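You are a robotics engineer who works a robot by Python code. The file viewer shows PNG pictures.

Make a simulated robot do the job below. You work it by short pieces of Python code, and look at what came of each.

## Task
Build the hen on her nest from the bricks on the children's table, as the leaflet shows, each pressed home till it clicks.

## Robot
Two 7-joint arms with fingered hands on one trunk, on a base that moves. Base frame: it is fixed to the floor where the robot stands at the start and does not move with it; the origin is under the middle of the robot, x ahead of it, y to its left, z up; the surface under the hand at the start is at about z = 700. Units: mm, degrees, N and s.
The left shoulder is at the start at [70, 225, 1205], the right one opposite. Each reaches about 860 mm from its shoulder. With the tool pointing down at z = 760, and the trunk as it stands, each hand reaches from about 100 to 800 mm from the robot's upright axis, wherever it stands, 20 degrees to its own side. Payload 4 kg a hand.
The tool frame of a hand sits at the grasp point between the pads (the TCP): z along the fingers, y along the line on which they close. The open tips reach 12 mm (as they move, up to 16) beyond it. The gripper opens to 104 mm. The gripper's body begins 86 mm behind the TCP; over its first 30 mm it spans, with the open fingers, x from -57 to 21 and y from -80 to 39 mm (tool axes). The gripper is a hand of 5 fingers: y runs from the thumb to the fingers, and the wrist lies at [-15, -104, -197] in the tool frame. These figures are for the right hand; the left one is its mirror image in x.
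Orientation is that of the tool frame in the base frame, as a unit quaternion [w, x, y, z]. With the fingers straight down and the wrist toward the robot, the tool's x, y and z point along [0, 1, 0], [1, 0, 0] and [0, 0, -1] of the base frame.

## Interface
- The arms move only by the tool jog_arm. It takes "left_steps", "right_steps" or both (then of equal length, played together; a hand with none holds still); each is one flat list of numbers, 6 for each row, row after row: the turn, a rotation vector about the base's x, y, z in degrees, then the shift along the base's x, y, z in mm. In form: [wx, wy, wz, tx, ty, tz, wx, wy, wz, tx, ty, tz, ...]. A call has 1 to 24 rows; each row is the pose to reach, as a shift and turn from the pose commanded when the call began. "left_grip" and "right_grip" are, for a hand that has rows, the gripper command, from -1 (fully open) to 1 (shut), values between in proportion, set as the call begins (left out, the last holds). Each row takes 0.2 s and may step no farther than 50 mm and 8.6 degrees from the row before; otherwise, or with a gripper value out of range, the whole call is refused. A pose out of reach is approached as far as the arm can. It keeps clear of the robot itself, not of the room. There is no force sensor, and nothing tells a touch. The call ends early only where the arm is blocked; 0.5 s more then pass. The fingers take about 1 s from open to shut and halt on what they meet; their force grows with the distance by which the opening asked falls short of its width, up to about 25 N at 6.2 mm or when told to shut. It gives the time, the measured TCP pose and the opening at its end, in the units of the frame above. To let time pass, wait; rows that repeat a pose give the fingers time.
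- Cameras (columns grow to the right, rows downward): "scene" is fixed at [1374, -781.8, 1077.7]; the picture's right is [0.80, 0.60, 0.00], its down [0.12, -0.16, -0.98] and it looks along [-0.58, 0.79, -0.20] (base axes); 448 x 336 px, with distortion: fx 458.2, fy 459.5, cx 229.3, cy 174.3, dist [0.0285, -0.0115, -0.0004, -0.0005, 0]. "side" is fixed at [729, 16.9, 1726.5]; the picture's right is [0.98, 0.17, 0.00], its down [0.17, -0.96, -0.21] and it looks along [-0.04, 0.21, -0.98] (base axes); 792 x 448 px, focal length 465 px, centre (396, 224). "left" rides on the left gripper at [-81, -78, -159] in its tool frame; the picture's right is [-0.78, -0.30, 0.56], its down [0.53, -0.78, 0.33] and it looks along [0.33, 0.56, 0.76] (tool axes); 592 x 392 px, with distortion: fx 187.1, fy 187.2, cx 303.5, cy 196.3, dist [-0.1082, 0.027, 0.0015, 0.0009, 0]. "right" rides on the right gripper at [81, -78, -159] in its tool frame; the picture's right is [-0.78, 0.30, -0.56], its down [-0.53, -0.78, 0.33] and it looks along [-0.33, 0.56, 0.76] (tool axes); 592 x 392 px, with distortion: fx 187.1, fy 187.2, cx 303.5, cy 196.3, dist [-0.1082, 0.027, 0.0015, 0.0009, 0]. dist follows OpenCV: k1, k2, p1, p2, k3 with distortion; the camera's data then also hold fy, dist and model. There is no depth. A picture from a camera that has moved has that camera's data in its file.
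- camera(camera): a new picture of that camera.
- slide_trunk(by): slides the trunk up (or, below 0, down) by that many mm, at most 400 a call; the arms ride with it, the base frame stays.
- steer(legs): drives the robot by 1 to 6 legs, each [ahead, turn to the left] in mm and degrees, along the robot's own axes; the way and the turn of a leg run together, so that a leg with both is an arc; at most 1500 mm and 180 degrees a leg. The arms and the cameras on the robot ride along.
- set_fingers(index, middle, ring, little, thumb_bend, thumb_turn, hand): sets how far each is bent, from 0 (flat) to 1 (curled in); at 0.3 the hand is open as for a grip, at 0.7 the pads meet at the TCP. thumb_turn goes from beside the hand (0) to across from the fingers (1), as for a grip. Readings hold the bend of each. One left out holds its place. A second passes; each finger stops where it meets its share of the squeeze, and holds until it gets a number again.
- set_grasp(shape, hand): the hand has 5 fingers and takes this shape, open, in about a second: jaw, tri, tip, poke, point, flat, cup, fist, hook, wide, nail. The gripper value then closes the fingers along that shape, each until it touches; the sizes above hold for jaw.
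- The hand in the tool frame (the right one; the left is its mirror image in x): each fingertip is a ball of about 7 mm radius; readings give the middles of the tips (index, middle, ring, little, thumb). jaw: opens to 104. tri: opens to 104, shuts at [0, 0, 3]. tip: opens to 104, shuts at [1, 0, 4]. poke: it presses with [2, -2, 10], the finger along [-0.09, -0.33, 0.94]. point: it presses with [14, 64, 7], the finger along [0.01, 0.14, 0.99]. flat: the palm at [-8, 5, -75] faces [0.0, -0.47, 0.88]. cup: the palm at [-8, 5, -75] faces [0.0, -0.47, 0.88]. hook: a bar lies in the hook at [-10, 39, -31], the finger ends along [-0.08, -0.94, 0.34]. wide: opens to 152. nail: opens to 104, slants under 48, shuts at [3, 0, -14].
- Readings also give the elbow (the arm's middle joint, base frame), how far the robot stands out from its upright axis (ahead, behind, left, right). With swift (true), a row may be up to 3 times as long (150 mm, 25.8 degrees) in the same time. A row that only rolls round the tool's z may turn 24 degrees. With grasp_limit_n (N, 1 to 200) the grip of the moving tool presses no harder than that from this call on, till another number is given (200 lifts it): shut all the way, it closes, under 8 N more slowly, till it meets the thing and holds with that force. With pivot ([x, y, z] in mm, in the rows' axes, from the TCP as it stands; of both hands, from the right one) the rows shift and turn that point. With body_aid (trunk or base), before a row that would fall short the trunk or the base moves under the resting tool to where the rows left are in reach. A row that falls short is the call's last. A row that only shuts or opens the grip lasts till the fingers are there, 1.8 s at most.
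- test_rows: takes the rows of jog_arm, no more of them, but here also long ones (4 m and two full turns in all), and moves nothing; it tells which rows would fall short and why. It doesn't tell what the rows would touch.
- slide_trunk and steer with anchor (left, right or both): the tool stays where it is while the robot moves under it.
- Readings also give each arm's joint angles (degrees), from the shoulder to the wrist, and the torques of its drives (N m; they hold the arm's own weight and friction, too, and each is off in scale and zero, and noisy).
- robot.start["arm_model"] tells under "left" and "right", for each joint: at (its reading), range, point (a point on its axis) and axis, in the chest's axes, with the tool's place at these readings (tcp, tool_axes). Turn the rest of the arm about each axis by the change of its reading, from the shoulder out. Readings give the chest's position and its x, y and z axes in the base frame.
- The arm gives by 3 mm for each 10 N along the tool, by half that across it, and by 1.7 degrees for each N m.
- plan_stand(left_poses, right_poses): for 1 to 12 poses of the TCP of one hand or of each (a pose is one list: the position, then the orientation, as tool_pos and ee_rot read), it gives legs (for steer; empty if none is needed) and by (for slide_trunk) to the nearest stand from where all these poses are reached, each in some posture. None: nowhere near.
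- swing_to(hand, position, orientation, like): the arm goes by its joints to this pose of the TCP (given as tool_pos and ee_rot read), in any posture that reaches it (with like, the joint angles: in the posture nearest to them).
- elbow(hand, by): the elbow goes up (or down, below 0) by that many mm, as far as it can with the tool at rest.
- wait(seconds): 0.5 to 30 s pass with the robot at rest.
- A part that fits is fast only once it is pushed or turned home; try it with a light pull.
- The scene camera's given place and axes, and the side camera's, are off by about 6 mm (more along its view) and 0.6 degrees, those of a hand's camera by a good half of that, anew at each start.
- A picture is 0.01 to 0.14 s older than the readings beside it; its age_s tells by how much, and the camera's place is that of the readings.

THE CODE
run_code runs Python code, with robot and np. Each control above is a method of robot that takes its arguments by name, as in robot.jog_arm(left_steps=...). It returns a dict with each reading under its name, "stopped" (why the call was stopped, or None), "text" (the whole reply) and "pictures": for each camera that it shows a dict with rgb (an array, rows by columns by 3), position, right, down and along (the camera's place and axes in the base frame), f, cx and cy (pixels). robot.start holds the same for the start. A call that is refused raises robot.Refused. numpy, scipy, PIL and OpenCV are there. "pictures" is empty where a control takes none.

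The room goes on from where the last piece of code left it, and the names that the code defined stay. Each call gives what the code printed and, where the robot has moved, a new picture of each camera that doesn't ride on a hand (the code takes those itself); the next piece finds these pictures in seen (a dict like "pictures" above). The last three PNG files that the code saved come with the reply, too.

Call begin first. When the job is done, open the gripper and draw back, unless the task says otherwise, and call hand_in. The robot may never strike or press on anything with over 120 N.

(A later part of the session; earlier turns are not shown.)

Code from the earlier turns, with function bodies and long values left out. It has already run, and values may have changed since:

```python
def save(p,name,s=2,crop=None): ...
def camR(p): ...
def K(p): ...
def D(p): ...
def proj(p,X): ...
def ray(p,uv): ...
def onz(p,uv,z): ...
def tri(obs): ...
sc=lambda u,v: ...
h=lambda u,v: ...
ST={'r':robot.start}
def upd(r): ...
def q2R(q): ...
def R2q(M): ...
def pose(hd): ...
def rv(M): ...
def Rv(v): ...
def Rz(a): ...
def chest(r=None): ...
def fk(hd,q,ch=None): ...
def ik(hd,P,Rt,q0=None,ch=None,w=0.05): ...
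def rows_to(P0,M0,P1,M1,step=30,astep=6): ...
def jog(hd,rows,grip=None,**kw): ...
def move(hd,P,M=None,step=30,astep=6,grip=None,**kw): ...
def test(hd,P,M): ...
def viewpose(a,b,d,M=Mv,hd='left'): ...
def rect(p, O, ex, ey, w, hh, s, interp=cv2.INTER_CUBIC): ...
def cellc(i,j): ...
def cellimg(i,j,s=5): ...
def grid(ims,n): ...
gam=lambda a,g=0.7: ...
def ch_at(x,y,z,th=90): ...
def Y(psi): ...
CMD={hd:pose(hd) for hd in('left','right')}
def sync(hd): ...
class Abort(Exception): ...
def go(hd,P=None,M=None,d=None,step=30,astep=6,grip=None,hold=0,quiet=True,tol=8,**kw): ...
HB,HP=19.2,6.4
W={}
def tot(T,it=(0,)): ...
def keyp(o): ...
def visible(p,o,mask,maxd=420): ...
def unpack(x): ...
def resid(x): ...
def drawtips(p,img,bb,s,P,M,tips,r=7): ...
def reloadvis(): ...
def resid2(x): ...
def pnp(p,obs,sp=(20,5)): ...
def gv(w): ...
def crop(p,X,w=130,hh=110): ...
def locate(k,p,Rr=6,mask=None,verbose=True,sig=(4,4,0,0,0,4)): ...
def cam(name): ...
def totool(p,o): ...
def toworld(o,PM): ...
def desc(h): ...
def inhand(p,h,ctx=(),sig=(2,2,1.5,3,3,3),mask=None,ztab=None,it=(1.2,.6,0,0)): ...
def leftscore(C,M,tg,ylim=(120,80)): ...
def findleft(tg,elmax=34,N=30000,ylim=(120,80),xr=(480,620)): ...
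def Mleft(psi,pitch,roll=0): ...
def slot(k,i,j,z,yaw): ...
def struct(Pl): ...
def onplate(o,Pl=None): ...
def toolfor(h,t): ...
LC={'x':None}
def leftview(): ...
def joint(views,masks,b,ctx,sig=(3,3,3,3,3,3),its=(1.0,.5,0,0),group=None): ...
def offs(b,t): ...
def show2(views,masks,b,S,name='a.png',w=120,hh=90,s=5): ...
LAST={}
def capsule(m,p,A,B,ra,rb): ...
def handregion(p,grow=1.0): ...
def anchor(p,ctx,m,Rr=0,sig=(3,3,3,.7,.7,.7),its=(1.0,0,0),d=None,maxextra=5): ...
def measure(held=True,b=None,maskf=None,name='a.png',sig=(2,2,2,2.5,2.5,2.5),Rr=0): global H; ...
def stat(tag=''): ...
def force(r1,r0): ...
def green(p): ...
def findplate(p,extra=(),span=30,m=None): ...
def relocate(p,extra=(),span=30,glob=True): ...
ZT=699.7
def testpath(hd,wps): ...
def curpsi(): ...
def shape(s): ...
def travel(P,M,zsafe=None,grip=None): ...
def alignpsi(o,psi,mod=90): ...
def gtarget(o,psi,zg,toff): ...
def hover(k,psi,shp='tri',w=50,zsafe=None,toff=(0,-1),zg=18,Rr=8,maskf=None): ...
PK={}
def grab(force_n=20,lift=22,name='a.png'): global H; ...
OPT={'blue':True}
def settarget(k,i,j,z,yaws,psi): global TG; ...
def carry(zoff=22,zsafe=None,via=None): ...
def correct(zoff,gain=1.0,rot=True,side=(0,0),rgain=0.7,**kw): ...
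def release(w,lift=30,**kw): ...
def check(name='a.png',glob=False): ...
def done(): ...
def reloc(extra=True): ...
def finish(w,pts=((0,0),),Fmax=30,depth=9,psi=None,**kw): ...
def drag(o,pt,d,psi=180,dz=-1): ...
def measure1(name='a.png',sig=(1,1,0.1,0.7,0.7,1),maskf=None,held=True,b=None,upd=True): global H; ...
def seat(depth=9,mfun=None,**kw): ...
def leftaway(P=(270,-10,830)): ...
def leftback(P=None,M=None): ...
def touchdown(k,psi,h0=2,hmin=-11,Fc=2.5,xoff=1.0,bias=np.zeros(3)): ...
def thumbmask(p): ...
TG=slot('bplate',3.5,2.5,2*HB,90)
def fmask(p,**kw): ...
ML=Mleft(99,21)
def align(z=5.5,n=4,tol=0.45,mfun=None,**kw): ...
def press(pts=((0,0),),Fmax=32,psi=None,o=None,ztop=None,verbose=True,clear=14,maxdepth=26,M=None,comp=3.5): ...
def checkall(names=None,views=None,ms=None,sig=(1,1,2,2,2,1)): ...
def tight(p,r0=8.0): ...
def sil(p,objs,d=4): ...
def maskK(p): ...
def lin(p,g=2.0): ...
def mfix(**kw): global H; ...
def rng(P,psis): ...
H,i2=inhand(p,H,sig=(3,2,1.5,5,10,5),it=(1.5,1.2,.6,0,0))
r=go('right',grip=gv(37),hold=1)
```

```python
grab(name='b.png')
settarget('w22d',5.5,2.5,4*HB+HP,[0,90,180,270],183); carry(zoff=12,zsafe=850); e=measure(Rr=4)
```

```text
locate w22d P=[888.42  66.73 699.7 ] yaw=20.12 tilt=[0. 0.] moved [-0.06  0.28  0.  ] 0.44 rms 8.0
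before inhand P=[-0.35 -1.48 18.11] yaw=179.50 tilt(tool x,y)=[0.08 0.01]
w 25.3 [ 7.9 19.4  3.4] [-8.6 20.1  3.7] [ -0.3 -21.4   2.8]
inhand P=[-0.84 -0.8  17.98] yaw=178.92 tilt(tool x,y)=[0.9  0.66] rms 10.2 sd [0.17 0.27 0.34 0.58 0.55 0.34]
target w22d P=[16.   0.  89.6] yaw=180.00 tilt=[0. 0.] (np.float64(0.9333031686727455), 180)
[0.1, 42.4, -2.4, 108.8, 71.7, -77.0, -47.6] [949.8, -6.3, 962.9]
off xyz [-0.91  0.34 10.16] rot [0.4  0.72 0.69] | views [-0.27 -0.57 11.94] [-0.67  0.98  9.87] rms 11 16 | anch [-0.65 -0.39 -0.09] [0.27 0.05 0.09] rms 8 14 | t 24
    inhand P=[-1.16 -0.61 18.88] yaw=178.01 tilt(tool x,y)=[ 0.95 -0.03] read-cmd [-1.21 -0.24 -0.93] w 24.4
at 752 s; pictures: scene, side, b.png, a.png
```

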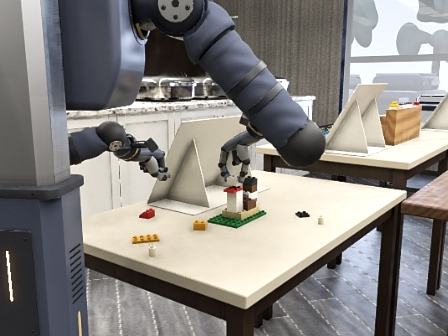

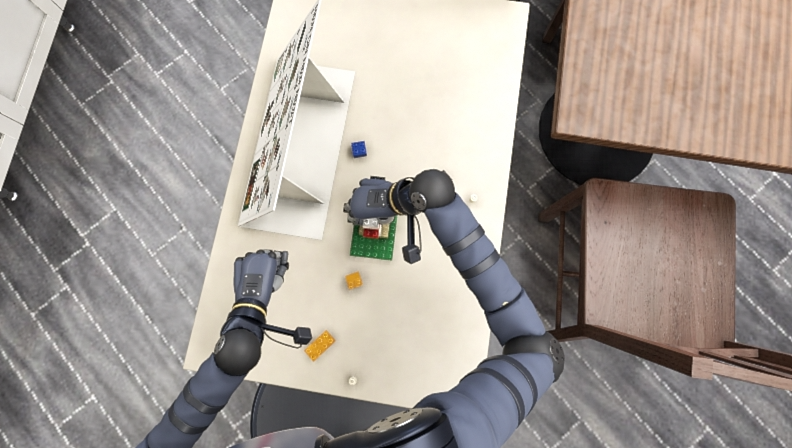

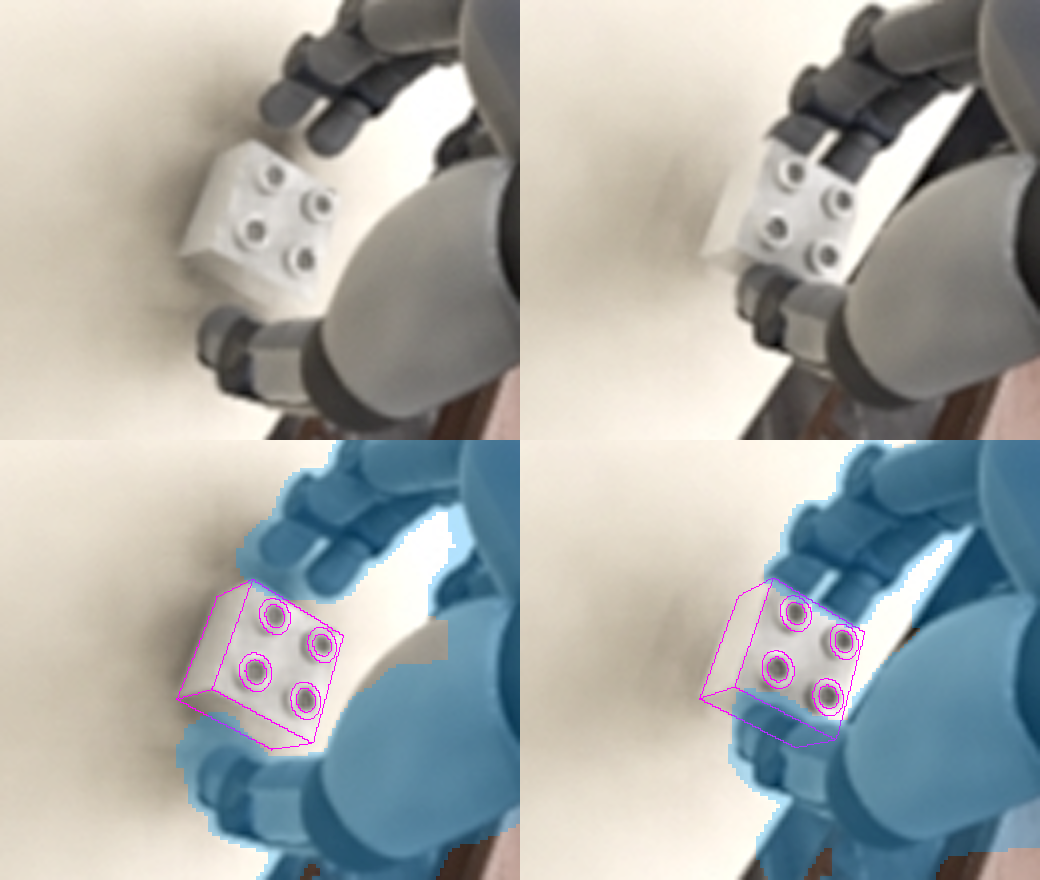

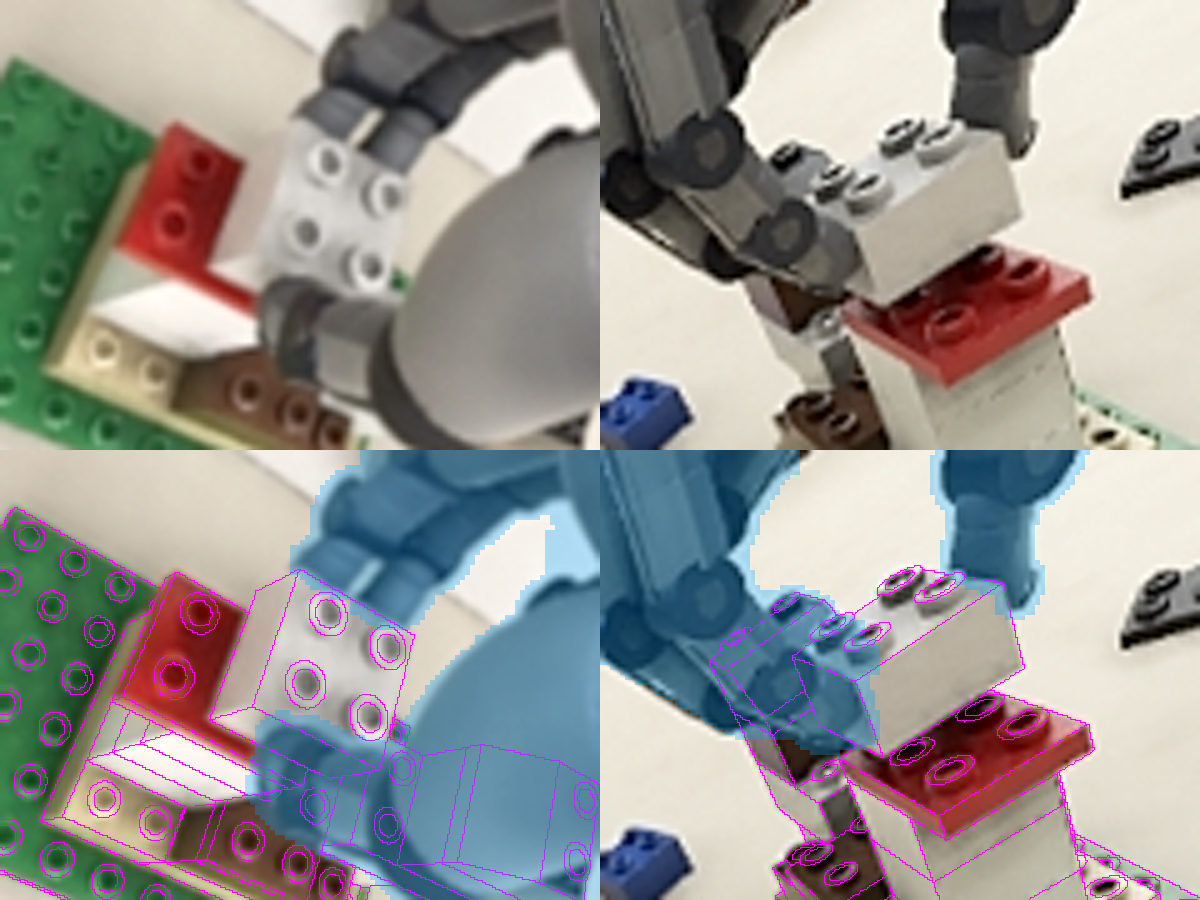

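```python
ok=align(); print(ok)
if ok: e=finish(44,Fmax=25,depth=8,psi=183)
```

```text
off xyz [ 0.06 -0.13  5.5 ] rot [0.49 0.49 0.24] | views [ 0.84 -1.12  7.2 ] [0.24 0.54 5.2 ] rms 12 16 | anch [-1.32  0.55 -0.45] [-0.11  0.05  0.03] rms 8 14 | t 22
    inhand P=[-1.25 -0.65 18.83] yaw=178.44 tilt(tool x,y)=[1.03 0.18] read-cmd [-1.96  0.46 -1.17] w 24.4
True
seat F [-0.32  0.65 10.63] err [-1.56  0.76  6.43]
off xyz [-0.14  0.25  0.12] rot [ 0.61  0.76 -0.24] | views [ 0.6  -0.59  1.62] [-0.2   0.47  0.1 ] rms 12 17 | anch [-1.26  0.32 -0.61] [-0.08  0.41  0.04] rms 7 14 | t 23
    inhand P=[-1.35 -0.49 18.48] yaw=178.99 tilt(tool x,y)=[0.97 0.12] read-cmd [-1.56  0.66  1.9 ] w 24.5
off xyz [-0.05  0.26  0.09] rot [ 0.31  0.05 -0.42] | views [ 0.51 -0.43  2.01] [ 0.09  0.73 -0.2 ] rms 8 16 | anch [-0.94 -0.1  -0.07] [-0.08 -0.25 -0.06] rms 8 13 | t 21
press (0, 0) free tip [ 2.6 -0.5  3. ] | dz -4 tip [-0.2 -0.5  3. ] F 9 ; dz -11 tip [0.1 0.1 1.2] F 20 ; dz -13 tip [0.6 0.  1.4] F 26 | after [1.9, 1.6, 3.0]
plate plate P=[637.75 215.85 698.92] yaw=-86.76 tilt=[0. 0.] moved [-2.88  0.86  0.53] coarse err [-0.92  1.95  0.53  0.    0.    0.66] rms 9.0
off xyz [-0.04  0.27  0.02] rot [ 0.96  0.1  -0.37] | views [ 0.53 -0.48  1.56] [ 0.06  0.88 -0.22] rms 8 17 | anch [-0.2   0.04 -0.84] [ 0.87 -5.32 -0.65] rms 9 17 | t 31
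at 773 s; pictures: scene, side, a.png
```

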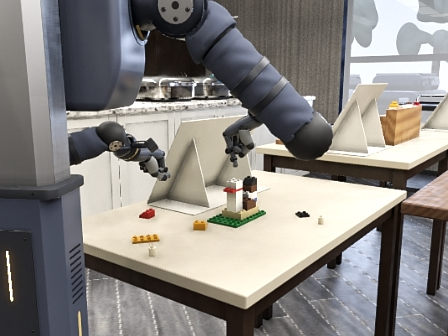

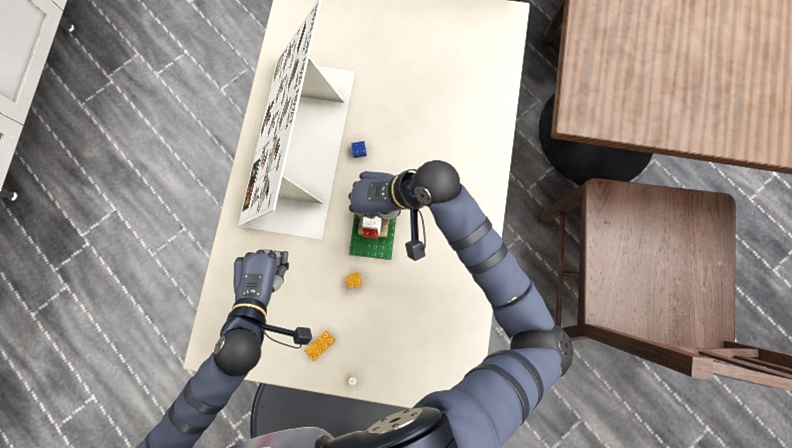

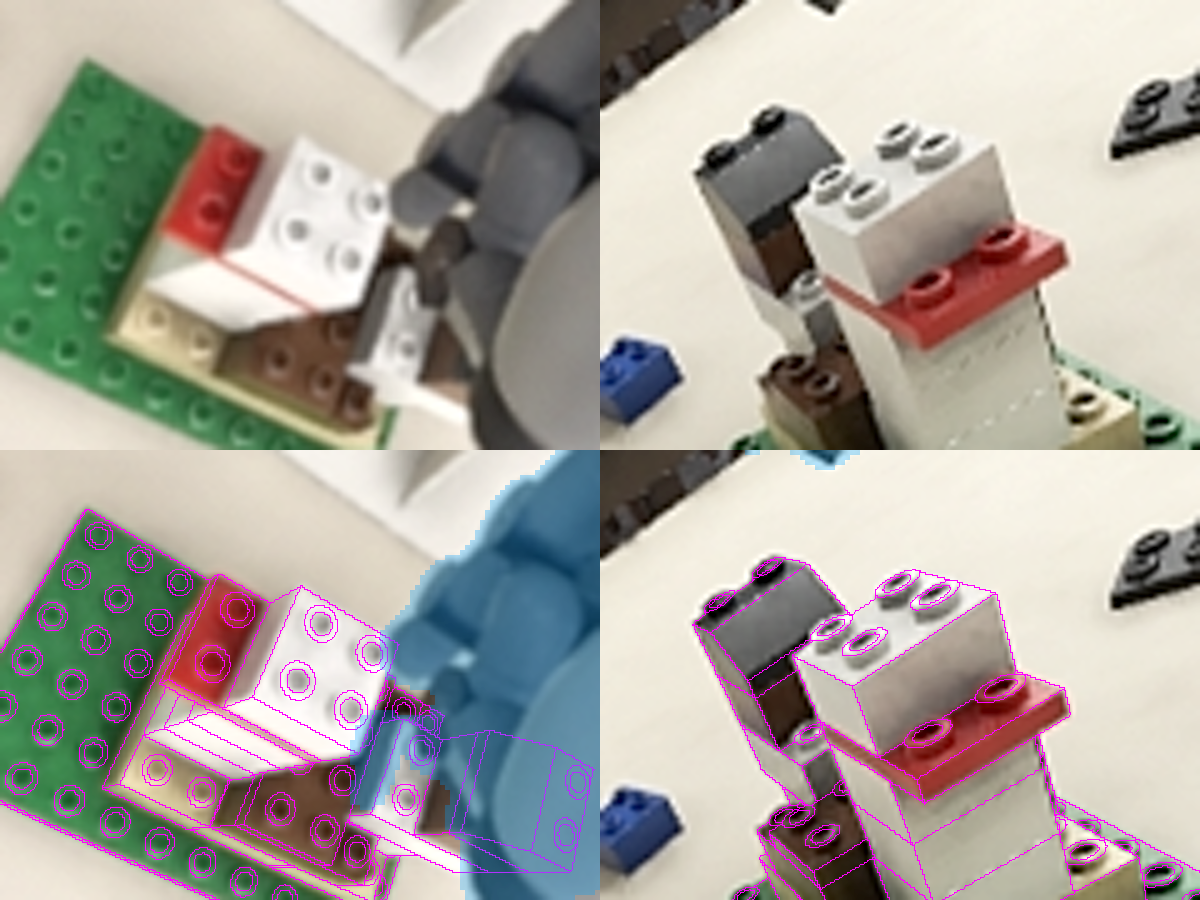

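```python
done(); go('right',[640,150,870],Y(183))
def rng2(P,psis,z=715):
    out=[]
    for ps in psis:
        c=curpsi()%360; wps=[(np.array([P[0],P[1],860.]),Y(c+(ps-c)*0.33)),(np.array([P[0],P[1],860.]),Y(c+(ps-c)*0.66)),(np.array([P[0],P[1],800.]),Y(ps)),(np.array([P[0],P[1],z*1.]),Y(ps))]
        r=testpath('right',wps); out.append('%d:%s'%(ps,'ok' if 'every row' in r[0] else ('alt' if 'another posture' in r[0] else 'no')))
    print(P,out)
for P in [(617,80),(540,60),(720,60),(780,130),(800,230),(850,400)]:
    rng2(P,[20,35,50,65,80,215,230,245,260,275])
print(robot.start['arm_model']['right'].keys()); print(str(robot.start['arm_model']['right'])[:1500])
```

```text
['tanA', 'tanB', 'tanC', 'w22a', 'w24', 'b13a', 'b13b', 'bplate', 'w23', 'w22b', 'b22', 'w22c', 'kslope', 'rplate', 'w22d']
(617, 80) ['20:no', '35:alt', '50:alt', '65:alt', '80:alt', '215:ok', '230:ok', '245:ok', '260:ok', '275:ok']
(540, 60) ['20:no', '35:no', '50:no', '65:no', '80:no', '215:ok', '230:ok', '245:ok', '260:ok', '275:ok']
(720, 60) ['20:alt', '35:alt', '50:alt', '65:alt', '80:alt', '215:ok', '230:ok', '245:ok', '260:ok', '275:ok']
(780, 130) ['20:alt', '35:alt', '50:alt', '65:alt', '80:ok', '215:ok', '230:ok', '245:ok', '260:ok', '275:ok']
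(800, 230) ['20:ok', '35:ok', '50:ok', '65:ok', '80:ok', '215:ok', '230:ok', '245:ok', '260:ok', '275:ok']
(850, 400) ['20:ok', '35:ok', '50:ok', '65:ok', '80:ok', '215:no', '230:no', '245:no', '260:no', '275:no']
dict_keys(['at', 'range', 'point', 'axis', 'slides', 'tcp', 'tool_axes'])
{'at': [16.17, -4.68, -28.82, 131.08, -15.11, -113.91, 19.72], 'range': [[-66.0, 170.0], [-23.0, 147.0], [-147.0, 147.0], [2.0, 144.0], [-164.0, 164.0], [-115.0, 115.0], [-172.0, 172.0]], 'point': [[69.9, -155.2, 0.0], [69.9, -225.2, 0.0], [97.4, -217.1, -94.7], [178.1, -188.6, -310.2], [237.2, -150.5, -237.4], [330.7, -85.5, -60.0], [363.8, -85.5, -104.0]], 'axis': [[0.0, -1.0, -0.0002], [-0.9604, 0.0, -0.2786], [0.2777, 0.0817, -0.9572], [0.4828, -0.8733, 0.0655], [0.4436, 0.3084, 0.8415], [0.2693, -0.9414, 0.203], [0.6017, -0.0002, -0.7988]], 'slides': [False, False, False, False, False, False, False], 'tcp': [435.1, -70.5, -257.3], 'tool_axes': [[0.0002, 1.0, -0.0001], [1.0, -0.0002, -0.0002], [-0.0002, -0.0001, -1.0]]}
at 773 s; pictures: scene, side
```

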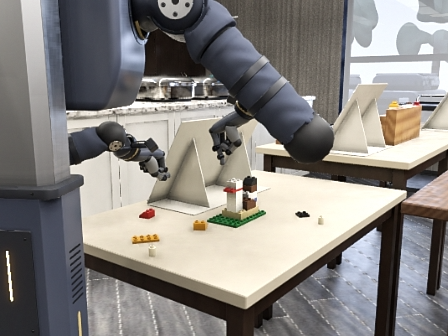

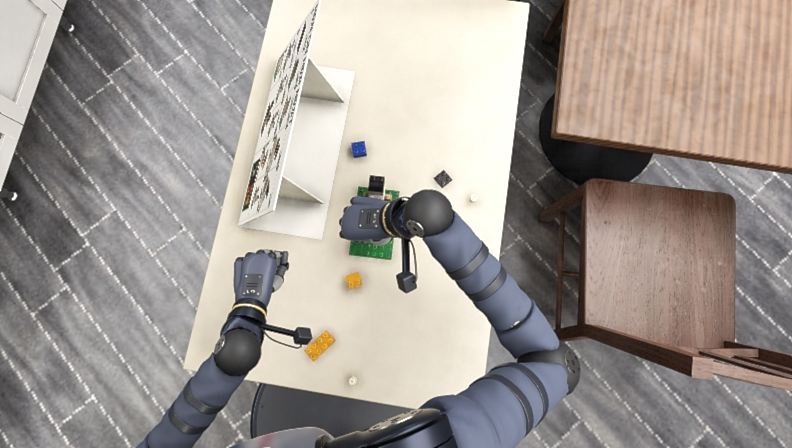

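```python
go('left',[395,40,825],ML); LC['x']=None
hover('oslope',210,w=50,zsafe=865,toff=(-4,-1),zg=15.5); print(ST['r']['right_elbow'], ST['r']['right_fingertips'])
pl=cam('left'); pr=cam('right'); save(np.hstack([pl['rgb'][100:392,200:592],pr['rgb'][100:392,200:592]]),'b.png',2)
```

```text
locate oslope P=[619.03  80.15 699.7 ] yaw=118.67 tilt=[0. 0.] moved [2.2  0.29 0.  ] -1.32 rms 6.4
locate oslope P=[617.58  80.31 699.7 ] yaw=119.30 tilt=[0. 0.] moved [-1.45  0.16  0.  ] 0.63 rms 6.9
inhand P=[-4.71 -0.96 40.07] yaw=179.25 tilt(tool x,y)=[0.1  0.32] [-7.7, 39.4, -15.3, 112.1, 69.0, -75.0, -67.4]
[954.7, -45.2, 948.3] [[9.2, 32.2, 4.3], [-8.8, 32.5, 3.7], [-25.6, -7.3, -54.9], [-36.6, -8.0, -61.7], [-0.4, -32.2, 3.1]]
at 780 s; pictures: scene, side, a.png, b.png
```

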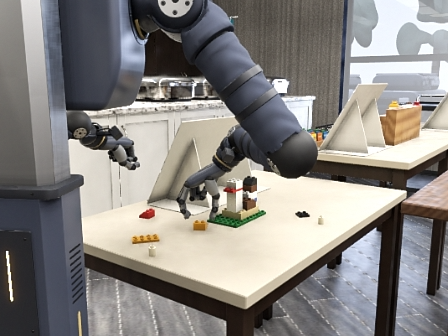

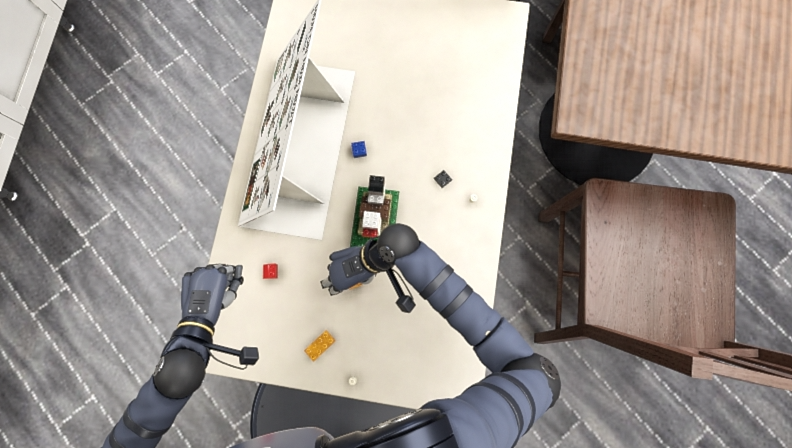

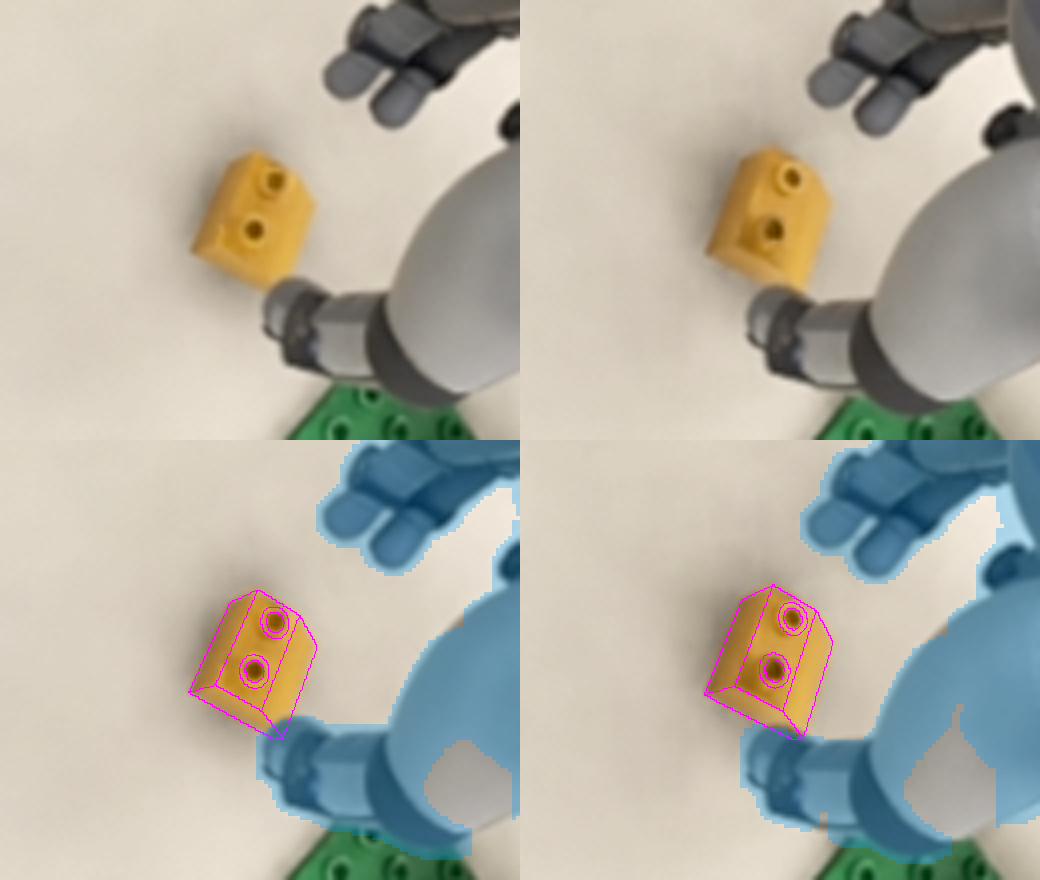

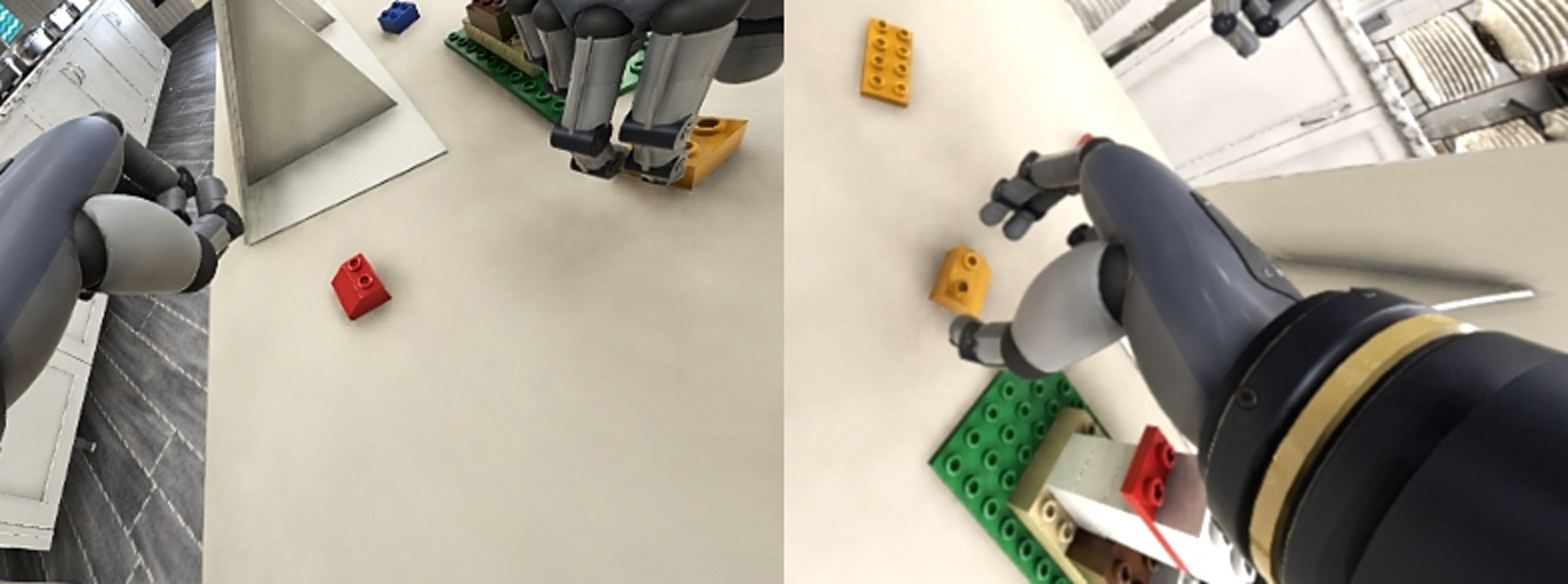

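```python
grab(name='b.png')
go('right',[*CMD['right'][0][:2],865],step=20)
print(testpath('right',[(np.array([740,150,865.]),Y(150)),(np.array([815,235,865.]),Y(90)),(np.array([815,235,865.]),Y(35)),(np.array([815,235,714.]),Y(35))]))
```

```text
locate oslope P=[618.88  79.58 699.7 ] yaw=119.72 tilt=[0. 0.] moved [ 1.3  -0.73  0.  ] 0.42 rms 5.9
before inhand P=[-4.07 -0.68 14.63] yaw=179.42 tilt(tool x,y)=[0.16 0.28]
w 26.3 [ 8.2 19.2  4.1] [-8.8 20.4  3.3] [  0.  -20.9   3.4]
inhand P=[-5.72  0.54 15.44] yaw=177.44 tilt(tool x,y)=[ 1.49 -1.52] rms 8.0 sd [0.37 0.19 0.49 0.6  0.76 0.62]
['every row is in reach']
at 786 s; pictures: scene, side, b.png
```

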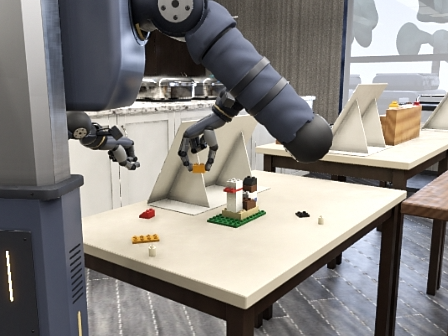

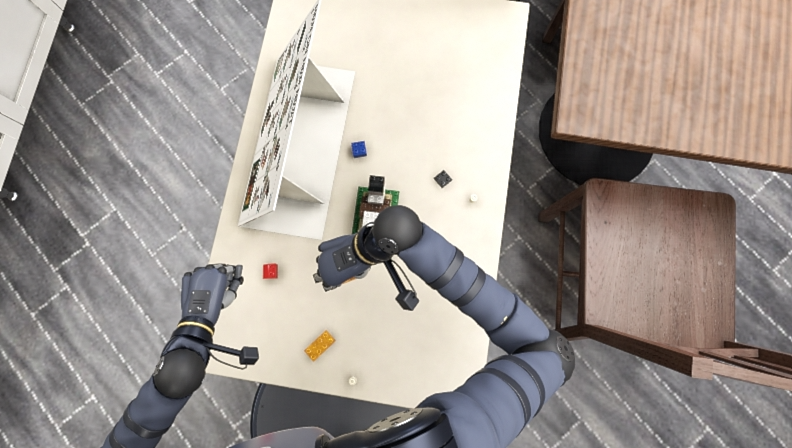

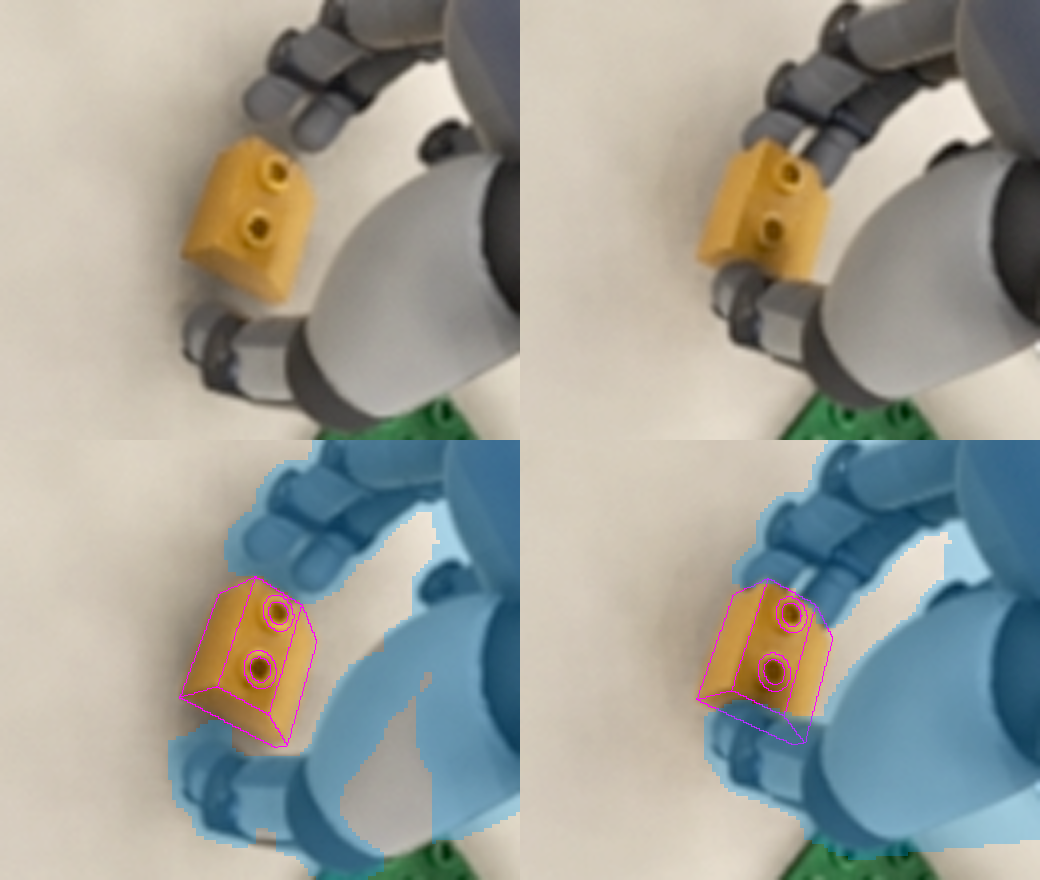

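```python
for P,ps in [((740,150,865),150),((815,235,865),90),((815,235,865),35),((815,235,790),35)]:
    r=go('right',P,Y(ps),step=30,astep=6); print(r['right_joint angles'],r['right_elbow'],r['right_width'])
p=cam('right'); H,i2=inhand(p,H); save(p,'a.png',2)
```

```text
[-31.0, 36.7, 29.2, 132.8, 61.4, -74.1, -22.5] [1007.1, -137.2, 975.0] 26.3
[-18.4, 25.6, 30.0, 129.8, 21.0, -85.4, 22.0] [935.5, -125.1, 921.7] 26.0
[0.3, 13.2, 17.2, 124.8, -23.7, -112.7, 56.6] [830.1, -75.2, 885.6] 25.9
[-6.0, 11.6, 15.3, 116.6, -22.6, -100.4, 65.3] [836.4, -110.6, 882.9] 25.8
inhand P=[-5.58  0.33 15.86] yaw=177.72 tilt(tool x,y)=[ 0.38 -0.73] rms 14.6 sd [0.29 0.12 0.44 0.42 0.48 0.45]
at 794 s; pictures: scene, side, a.png
```

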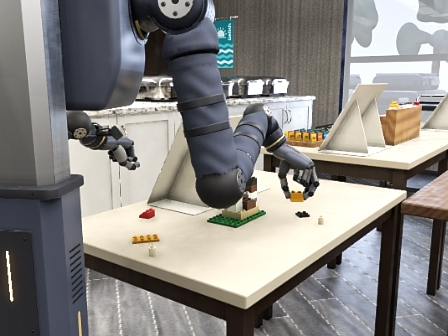

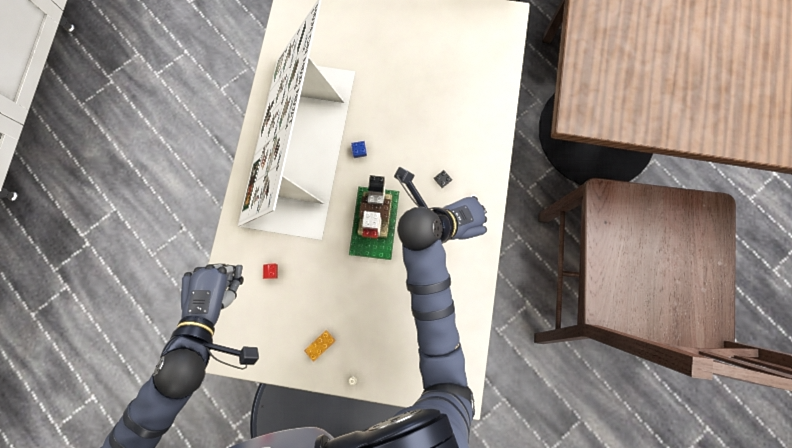

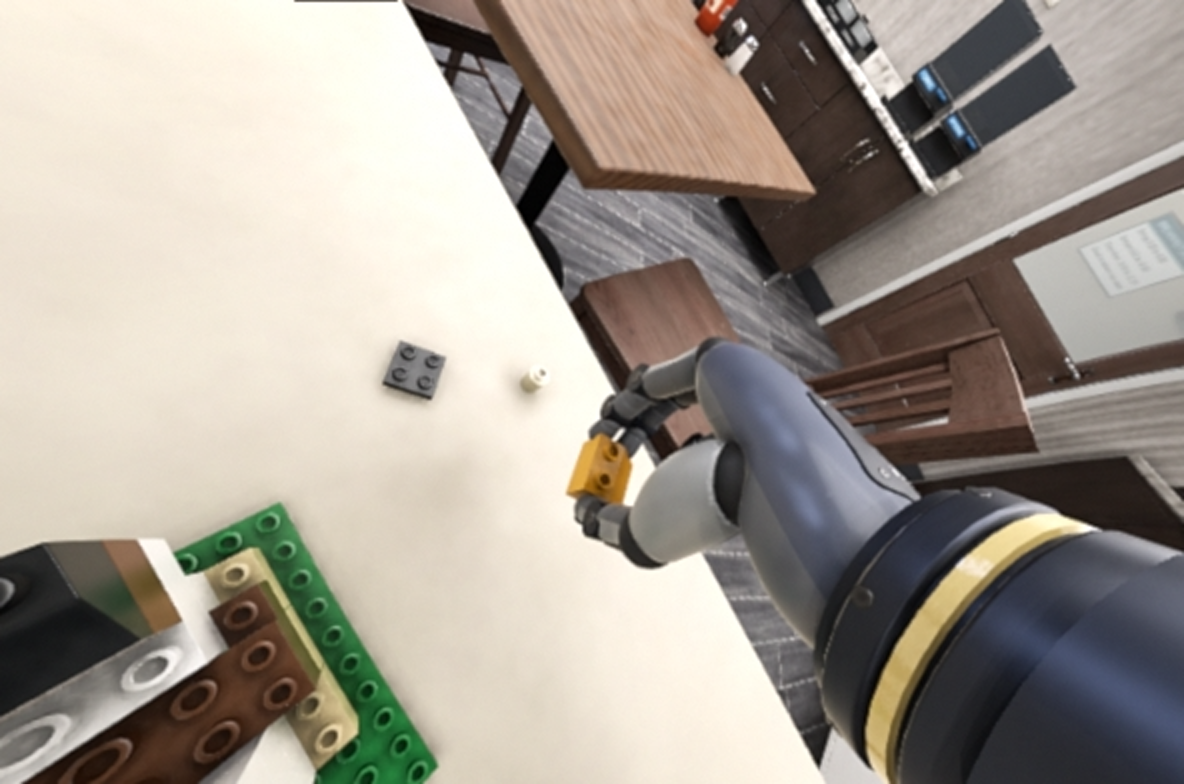

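```python
def putdown(P2,w=50):
    go('right',[P2[0],P2[1],ZT+H.P[2]+25],step=20); r0=go('right',[P2[0],P2[1],ZT+H.P[2]+4],step=6); z=ZT+H.P[2]+4
    for i in range(7):
        z-=1.3; r=go('right',[P2[0],P2[1],z]); F=force(r,r0); print('%.1f F %.1f'%(pose('right')[0][2]-ZT,F[2]),end=' | ')
        if F[2]>2.0: break
    print(); p=cam('right'); o=toworld(H,p['tool']); k=H.name; W[k]=o.at(P=[o.P[0],o.P[1],ZT],R=Rz(o.yaw()))
    go('right',grip=gv(38),hold=1); go('right',grip=gv(w)); go('right',d=[0,0,35],step=8)
    return locate(k,cam('right'),Rr=4)
im=putdown((815,210)); save(im,'a.png',1); print(ST['r']['right_joint angles'],ST['r']['right_elbow'])
go('right',[815,210,850],step=25)
print(testpath('right',[(np.array([815,210,850.]),Y(90)),(np.array([815,210,850.]),Y(150)),(np.array([815,210,850.]),Y(213)),(np.array([815,210,714.]),Y(213))]))
```

```text
19.7 F 0.1 | 17.1 F 1.1 | 17.0 F 1.1 | 14.5 F 0.8 | 14.3 F 1.0 | 14.1 F 4.8 | 
locate oslope P=[817.13 206.32 699.7 ] yaw=-54.24 tilt=[0. 0.] moved [-0.4   0.12  0.  ] -1.5 rms 5.8
[-12.9, 13.5, 11.1, 114.7, -20.7, -95.3, 74.5] [864.0, -138.1, 890.0]
['every row is in reach']
at 805 s; pictures: scene, side, a.png
```

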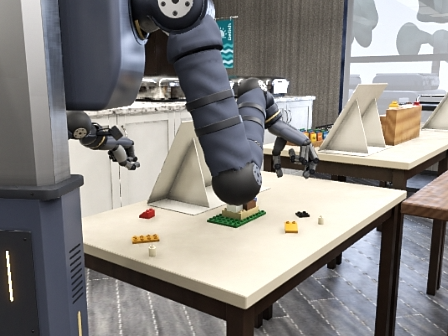

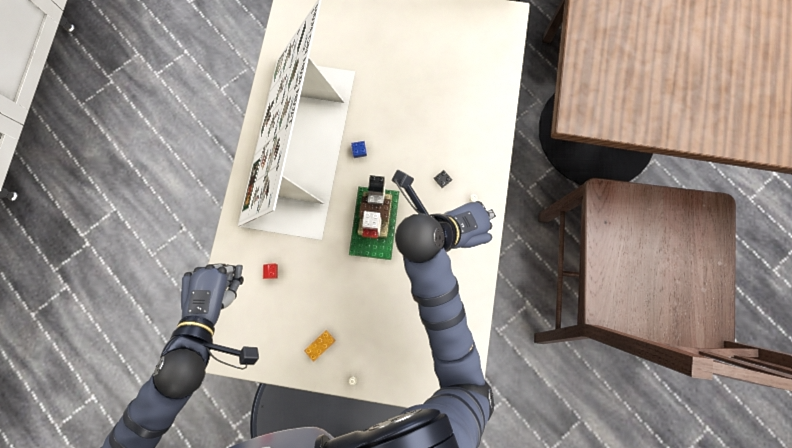

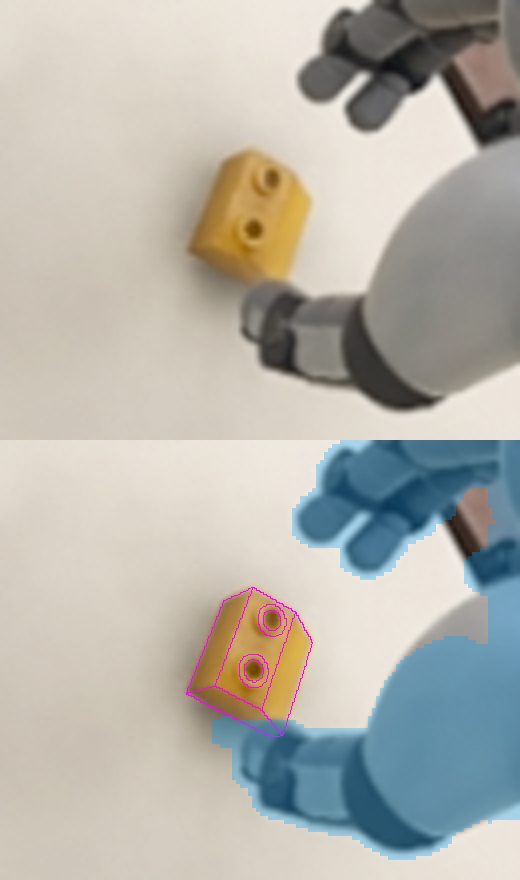

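```python
for ps in (90,150,190):
    r=go('right',[815,210,850],Y(ps),astep=7); print(r['right_joint angles'],r['right_elbow'])
hover('oslope',215.8,shp='tip',w=48,zsafe=800,toff=(8,-0.5),zg=16); print(ST['r']['right_elbow'], ST['r']['right_fingertips'])
```

```text
[-28.7, 30.8, 27.3, 132.8, 21.2, -78.8, 32.0] [980.7, -147.2, 953.9]
[-42.0, 52.2, 36.0, 116.1, 79.9, -59.4, -34.2] [1060.6, -103.8, 1049.5]
[-30.4, 64.2, 23.9, 101.6, 102.3, -74.8, -75.9] [1054.1, -32.6, 1076.0]
locate oslope P=[815.34 205.8  699.7 ] yaw=-54.30 tilt=[0. 0.] moved [-1.79 -0.52  0.  ] -0.06 rms 5.2
locate oslope P=[816.38 206.21 699.7 ] yaw=-54.41 tilt=[0. 0.] moved [1.04 0.41 0.  ] -0.11 rms 8.8
inhand P=[ 8.73 -1.49 39.61] yaw=0.21 tilt(tool x,y)=[0.   0.18] [-3.1, 58.3, -8.7, 81.1, 96.5, -83.2, -106.2]
[1002.4, 13.0, 1025.2] [[-0.4, 31.2, 3.5], [-8.8, -4.2, -47.5], [-24.8, -7.1, -55.0], [-36.4, -8.5, -61.8], [0.1, -32.0, 3.7]]
at 815 s; pictures: scene, side, a.png
```

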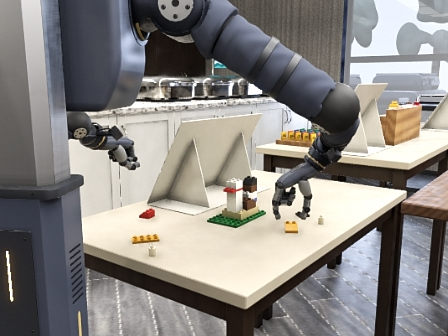

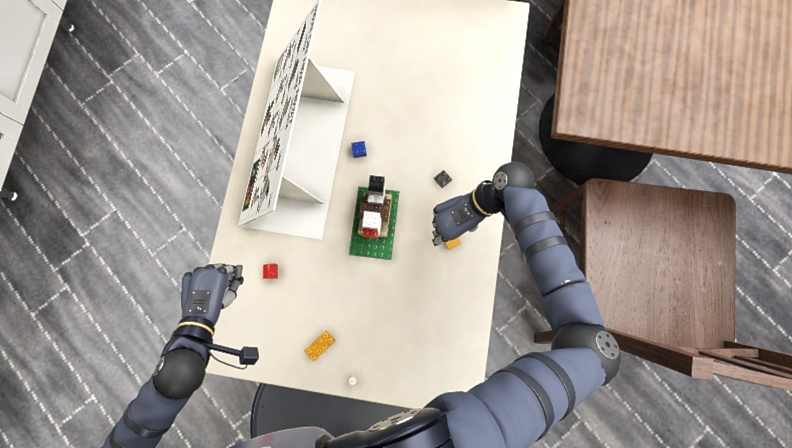

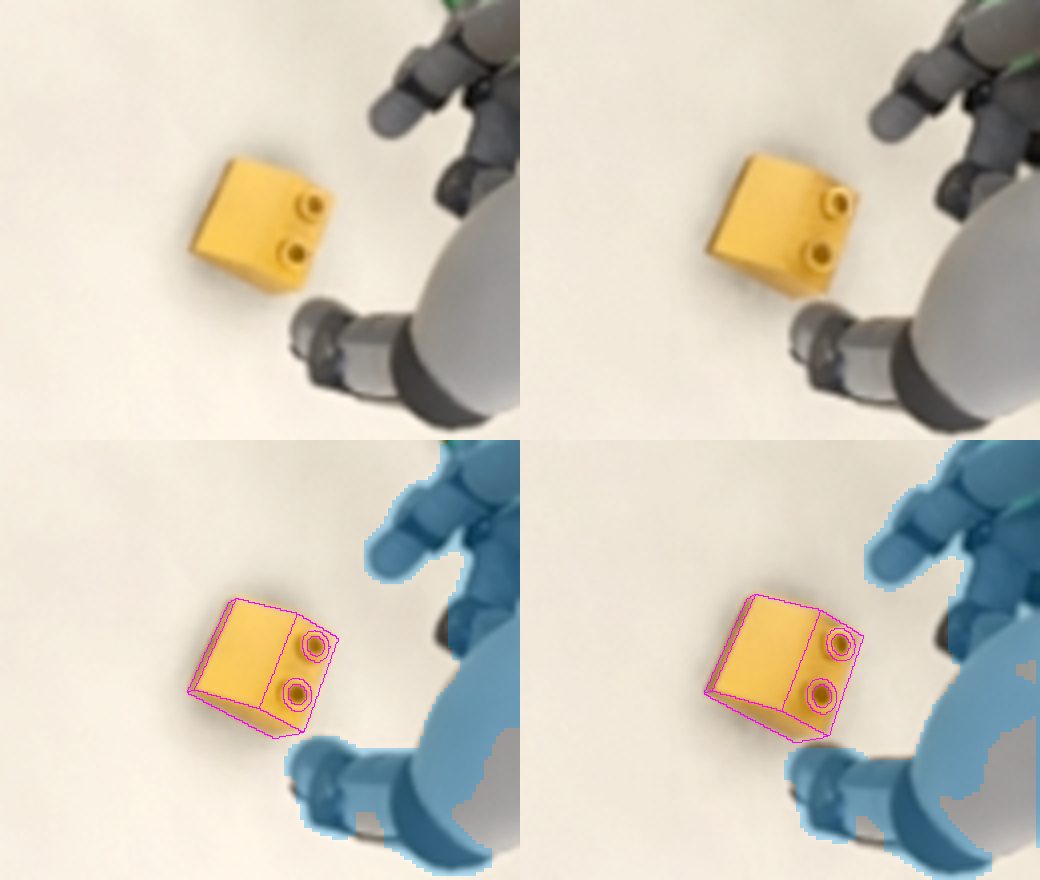

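```python
PK['toff']=(7,-0.5); grab(force_n=18,name='b.png')
settarget('oslope',7.5,2.5,4*HB+HP,[0],183)
P,M=toolfor(H,onplate(TG)); travel(P+[0,-4,45],M,865); print(ST['r']['right_joint angles'],ST['r']['right_elbow'])
leftback()
go('right',P+[0,-4,26],M,step=10); e=measure(Rr=4)
```

```text
locate oslope P=[816.62 205.5  699.7 ] yaw=-54.65 tilt=[0. 0.] moved [ 0.24 -0.71  0.  ] -0.24 rms 7.4
before inhand P=[ 6.72 -0.22 15.99] yaw=0.42 tilt(tool x,y)=[-0.11  0.14]
w 26.5 [ 3.9 19.5  4. ] [ -9.   -2.3 -59. ] [  1.3 -21.5   3.5]
inhand P=[ 8.56 -0.3  17.28] yaw=-4.40 tilt(tool x,y)=[-4.    0.85] rms 10.0 sd [0.31 0.1  0.43 0.7  0.77 0.51]
target oslope P=[48.   0.  89.6] yaw=0.00 tilt=[0. 0.] (np.float64(4.172566921601118), 0)
[-5.3, 60.7, -9.8, 122.0, 72.8, -58.1, -32.1] [1013.6, 9.2, 1038.4]
off xyz [-1.68 -2.17 26.78] rot [ 2.6   1.64 -4.66] | views [-1.54 -2.24 26.62] [-1.66 -1.91 26.7 ] rms 12 15 | anch [ 0.25  1.51 -0.05] [-0.02 -4.5  -1.55] rms 11 13 | t 32
    inhand P=[ 5.54  0.37 17.11] yaw=0.27 tilt(tool x,y)=[-1.89 -0.41] read-cmd [-1.17  1.64  1.14] w 24.5
at 826 s; pictures: scene, side, b.png, a.png
```

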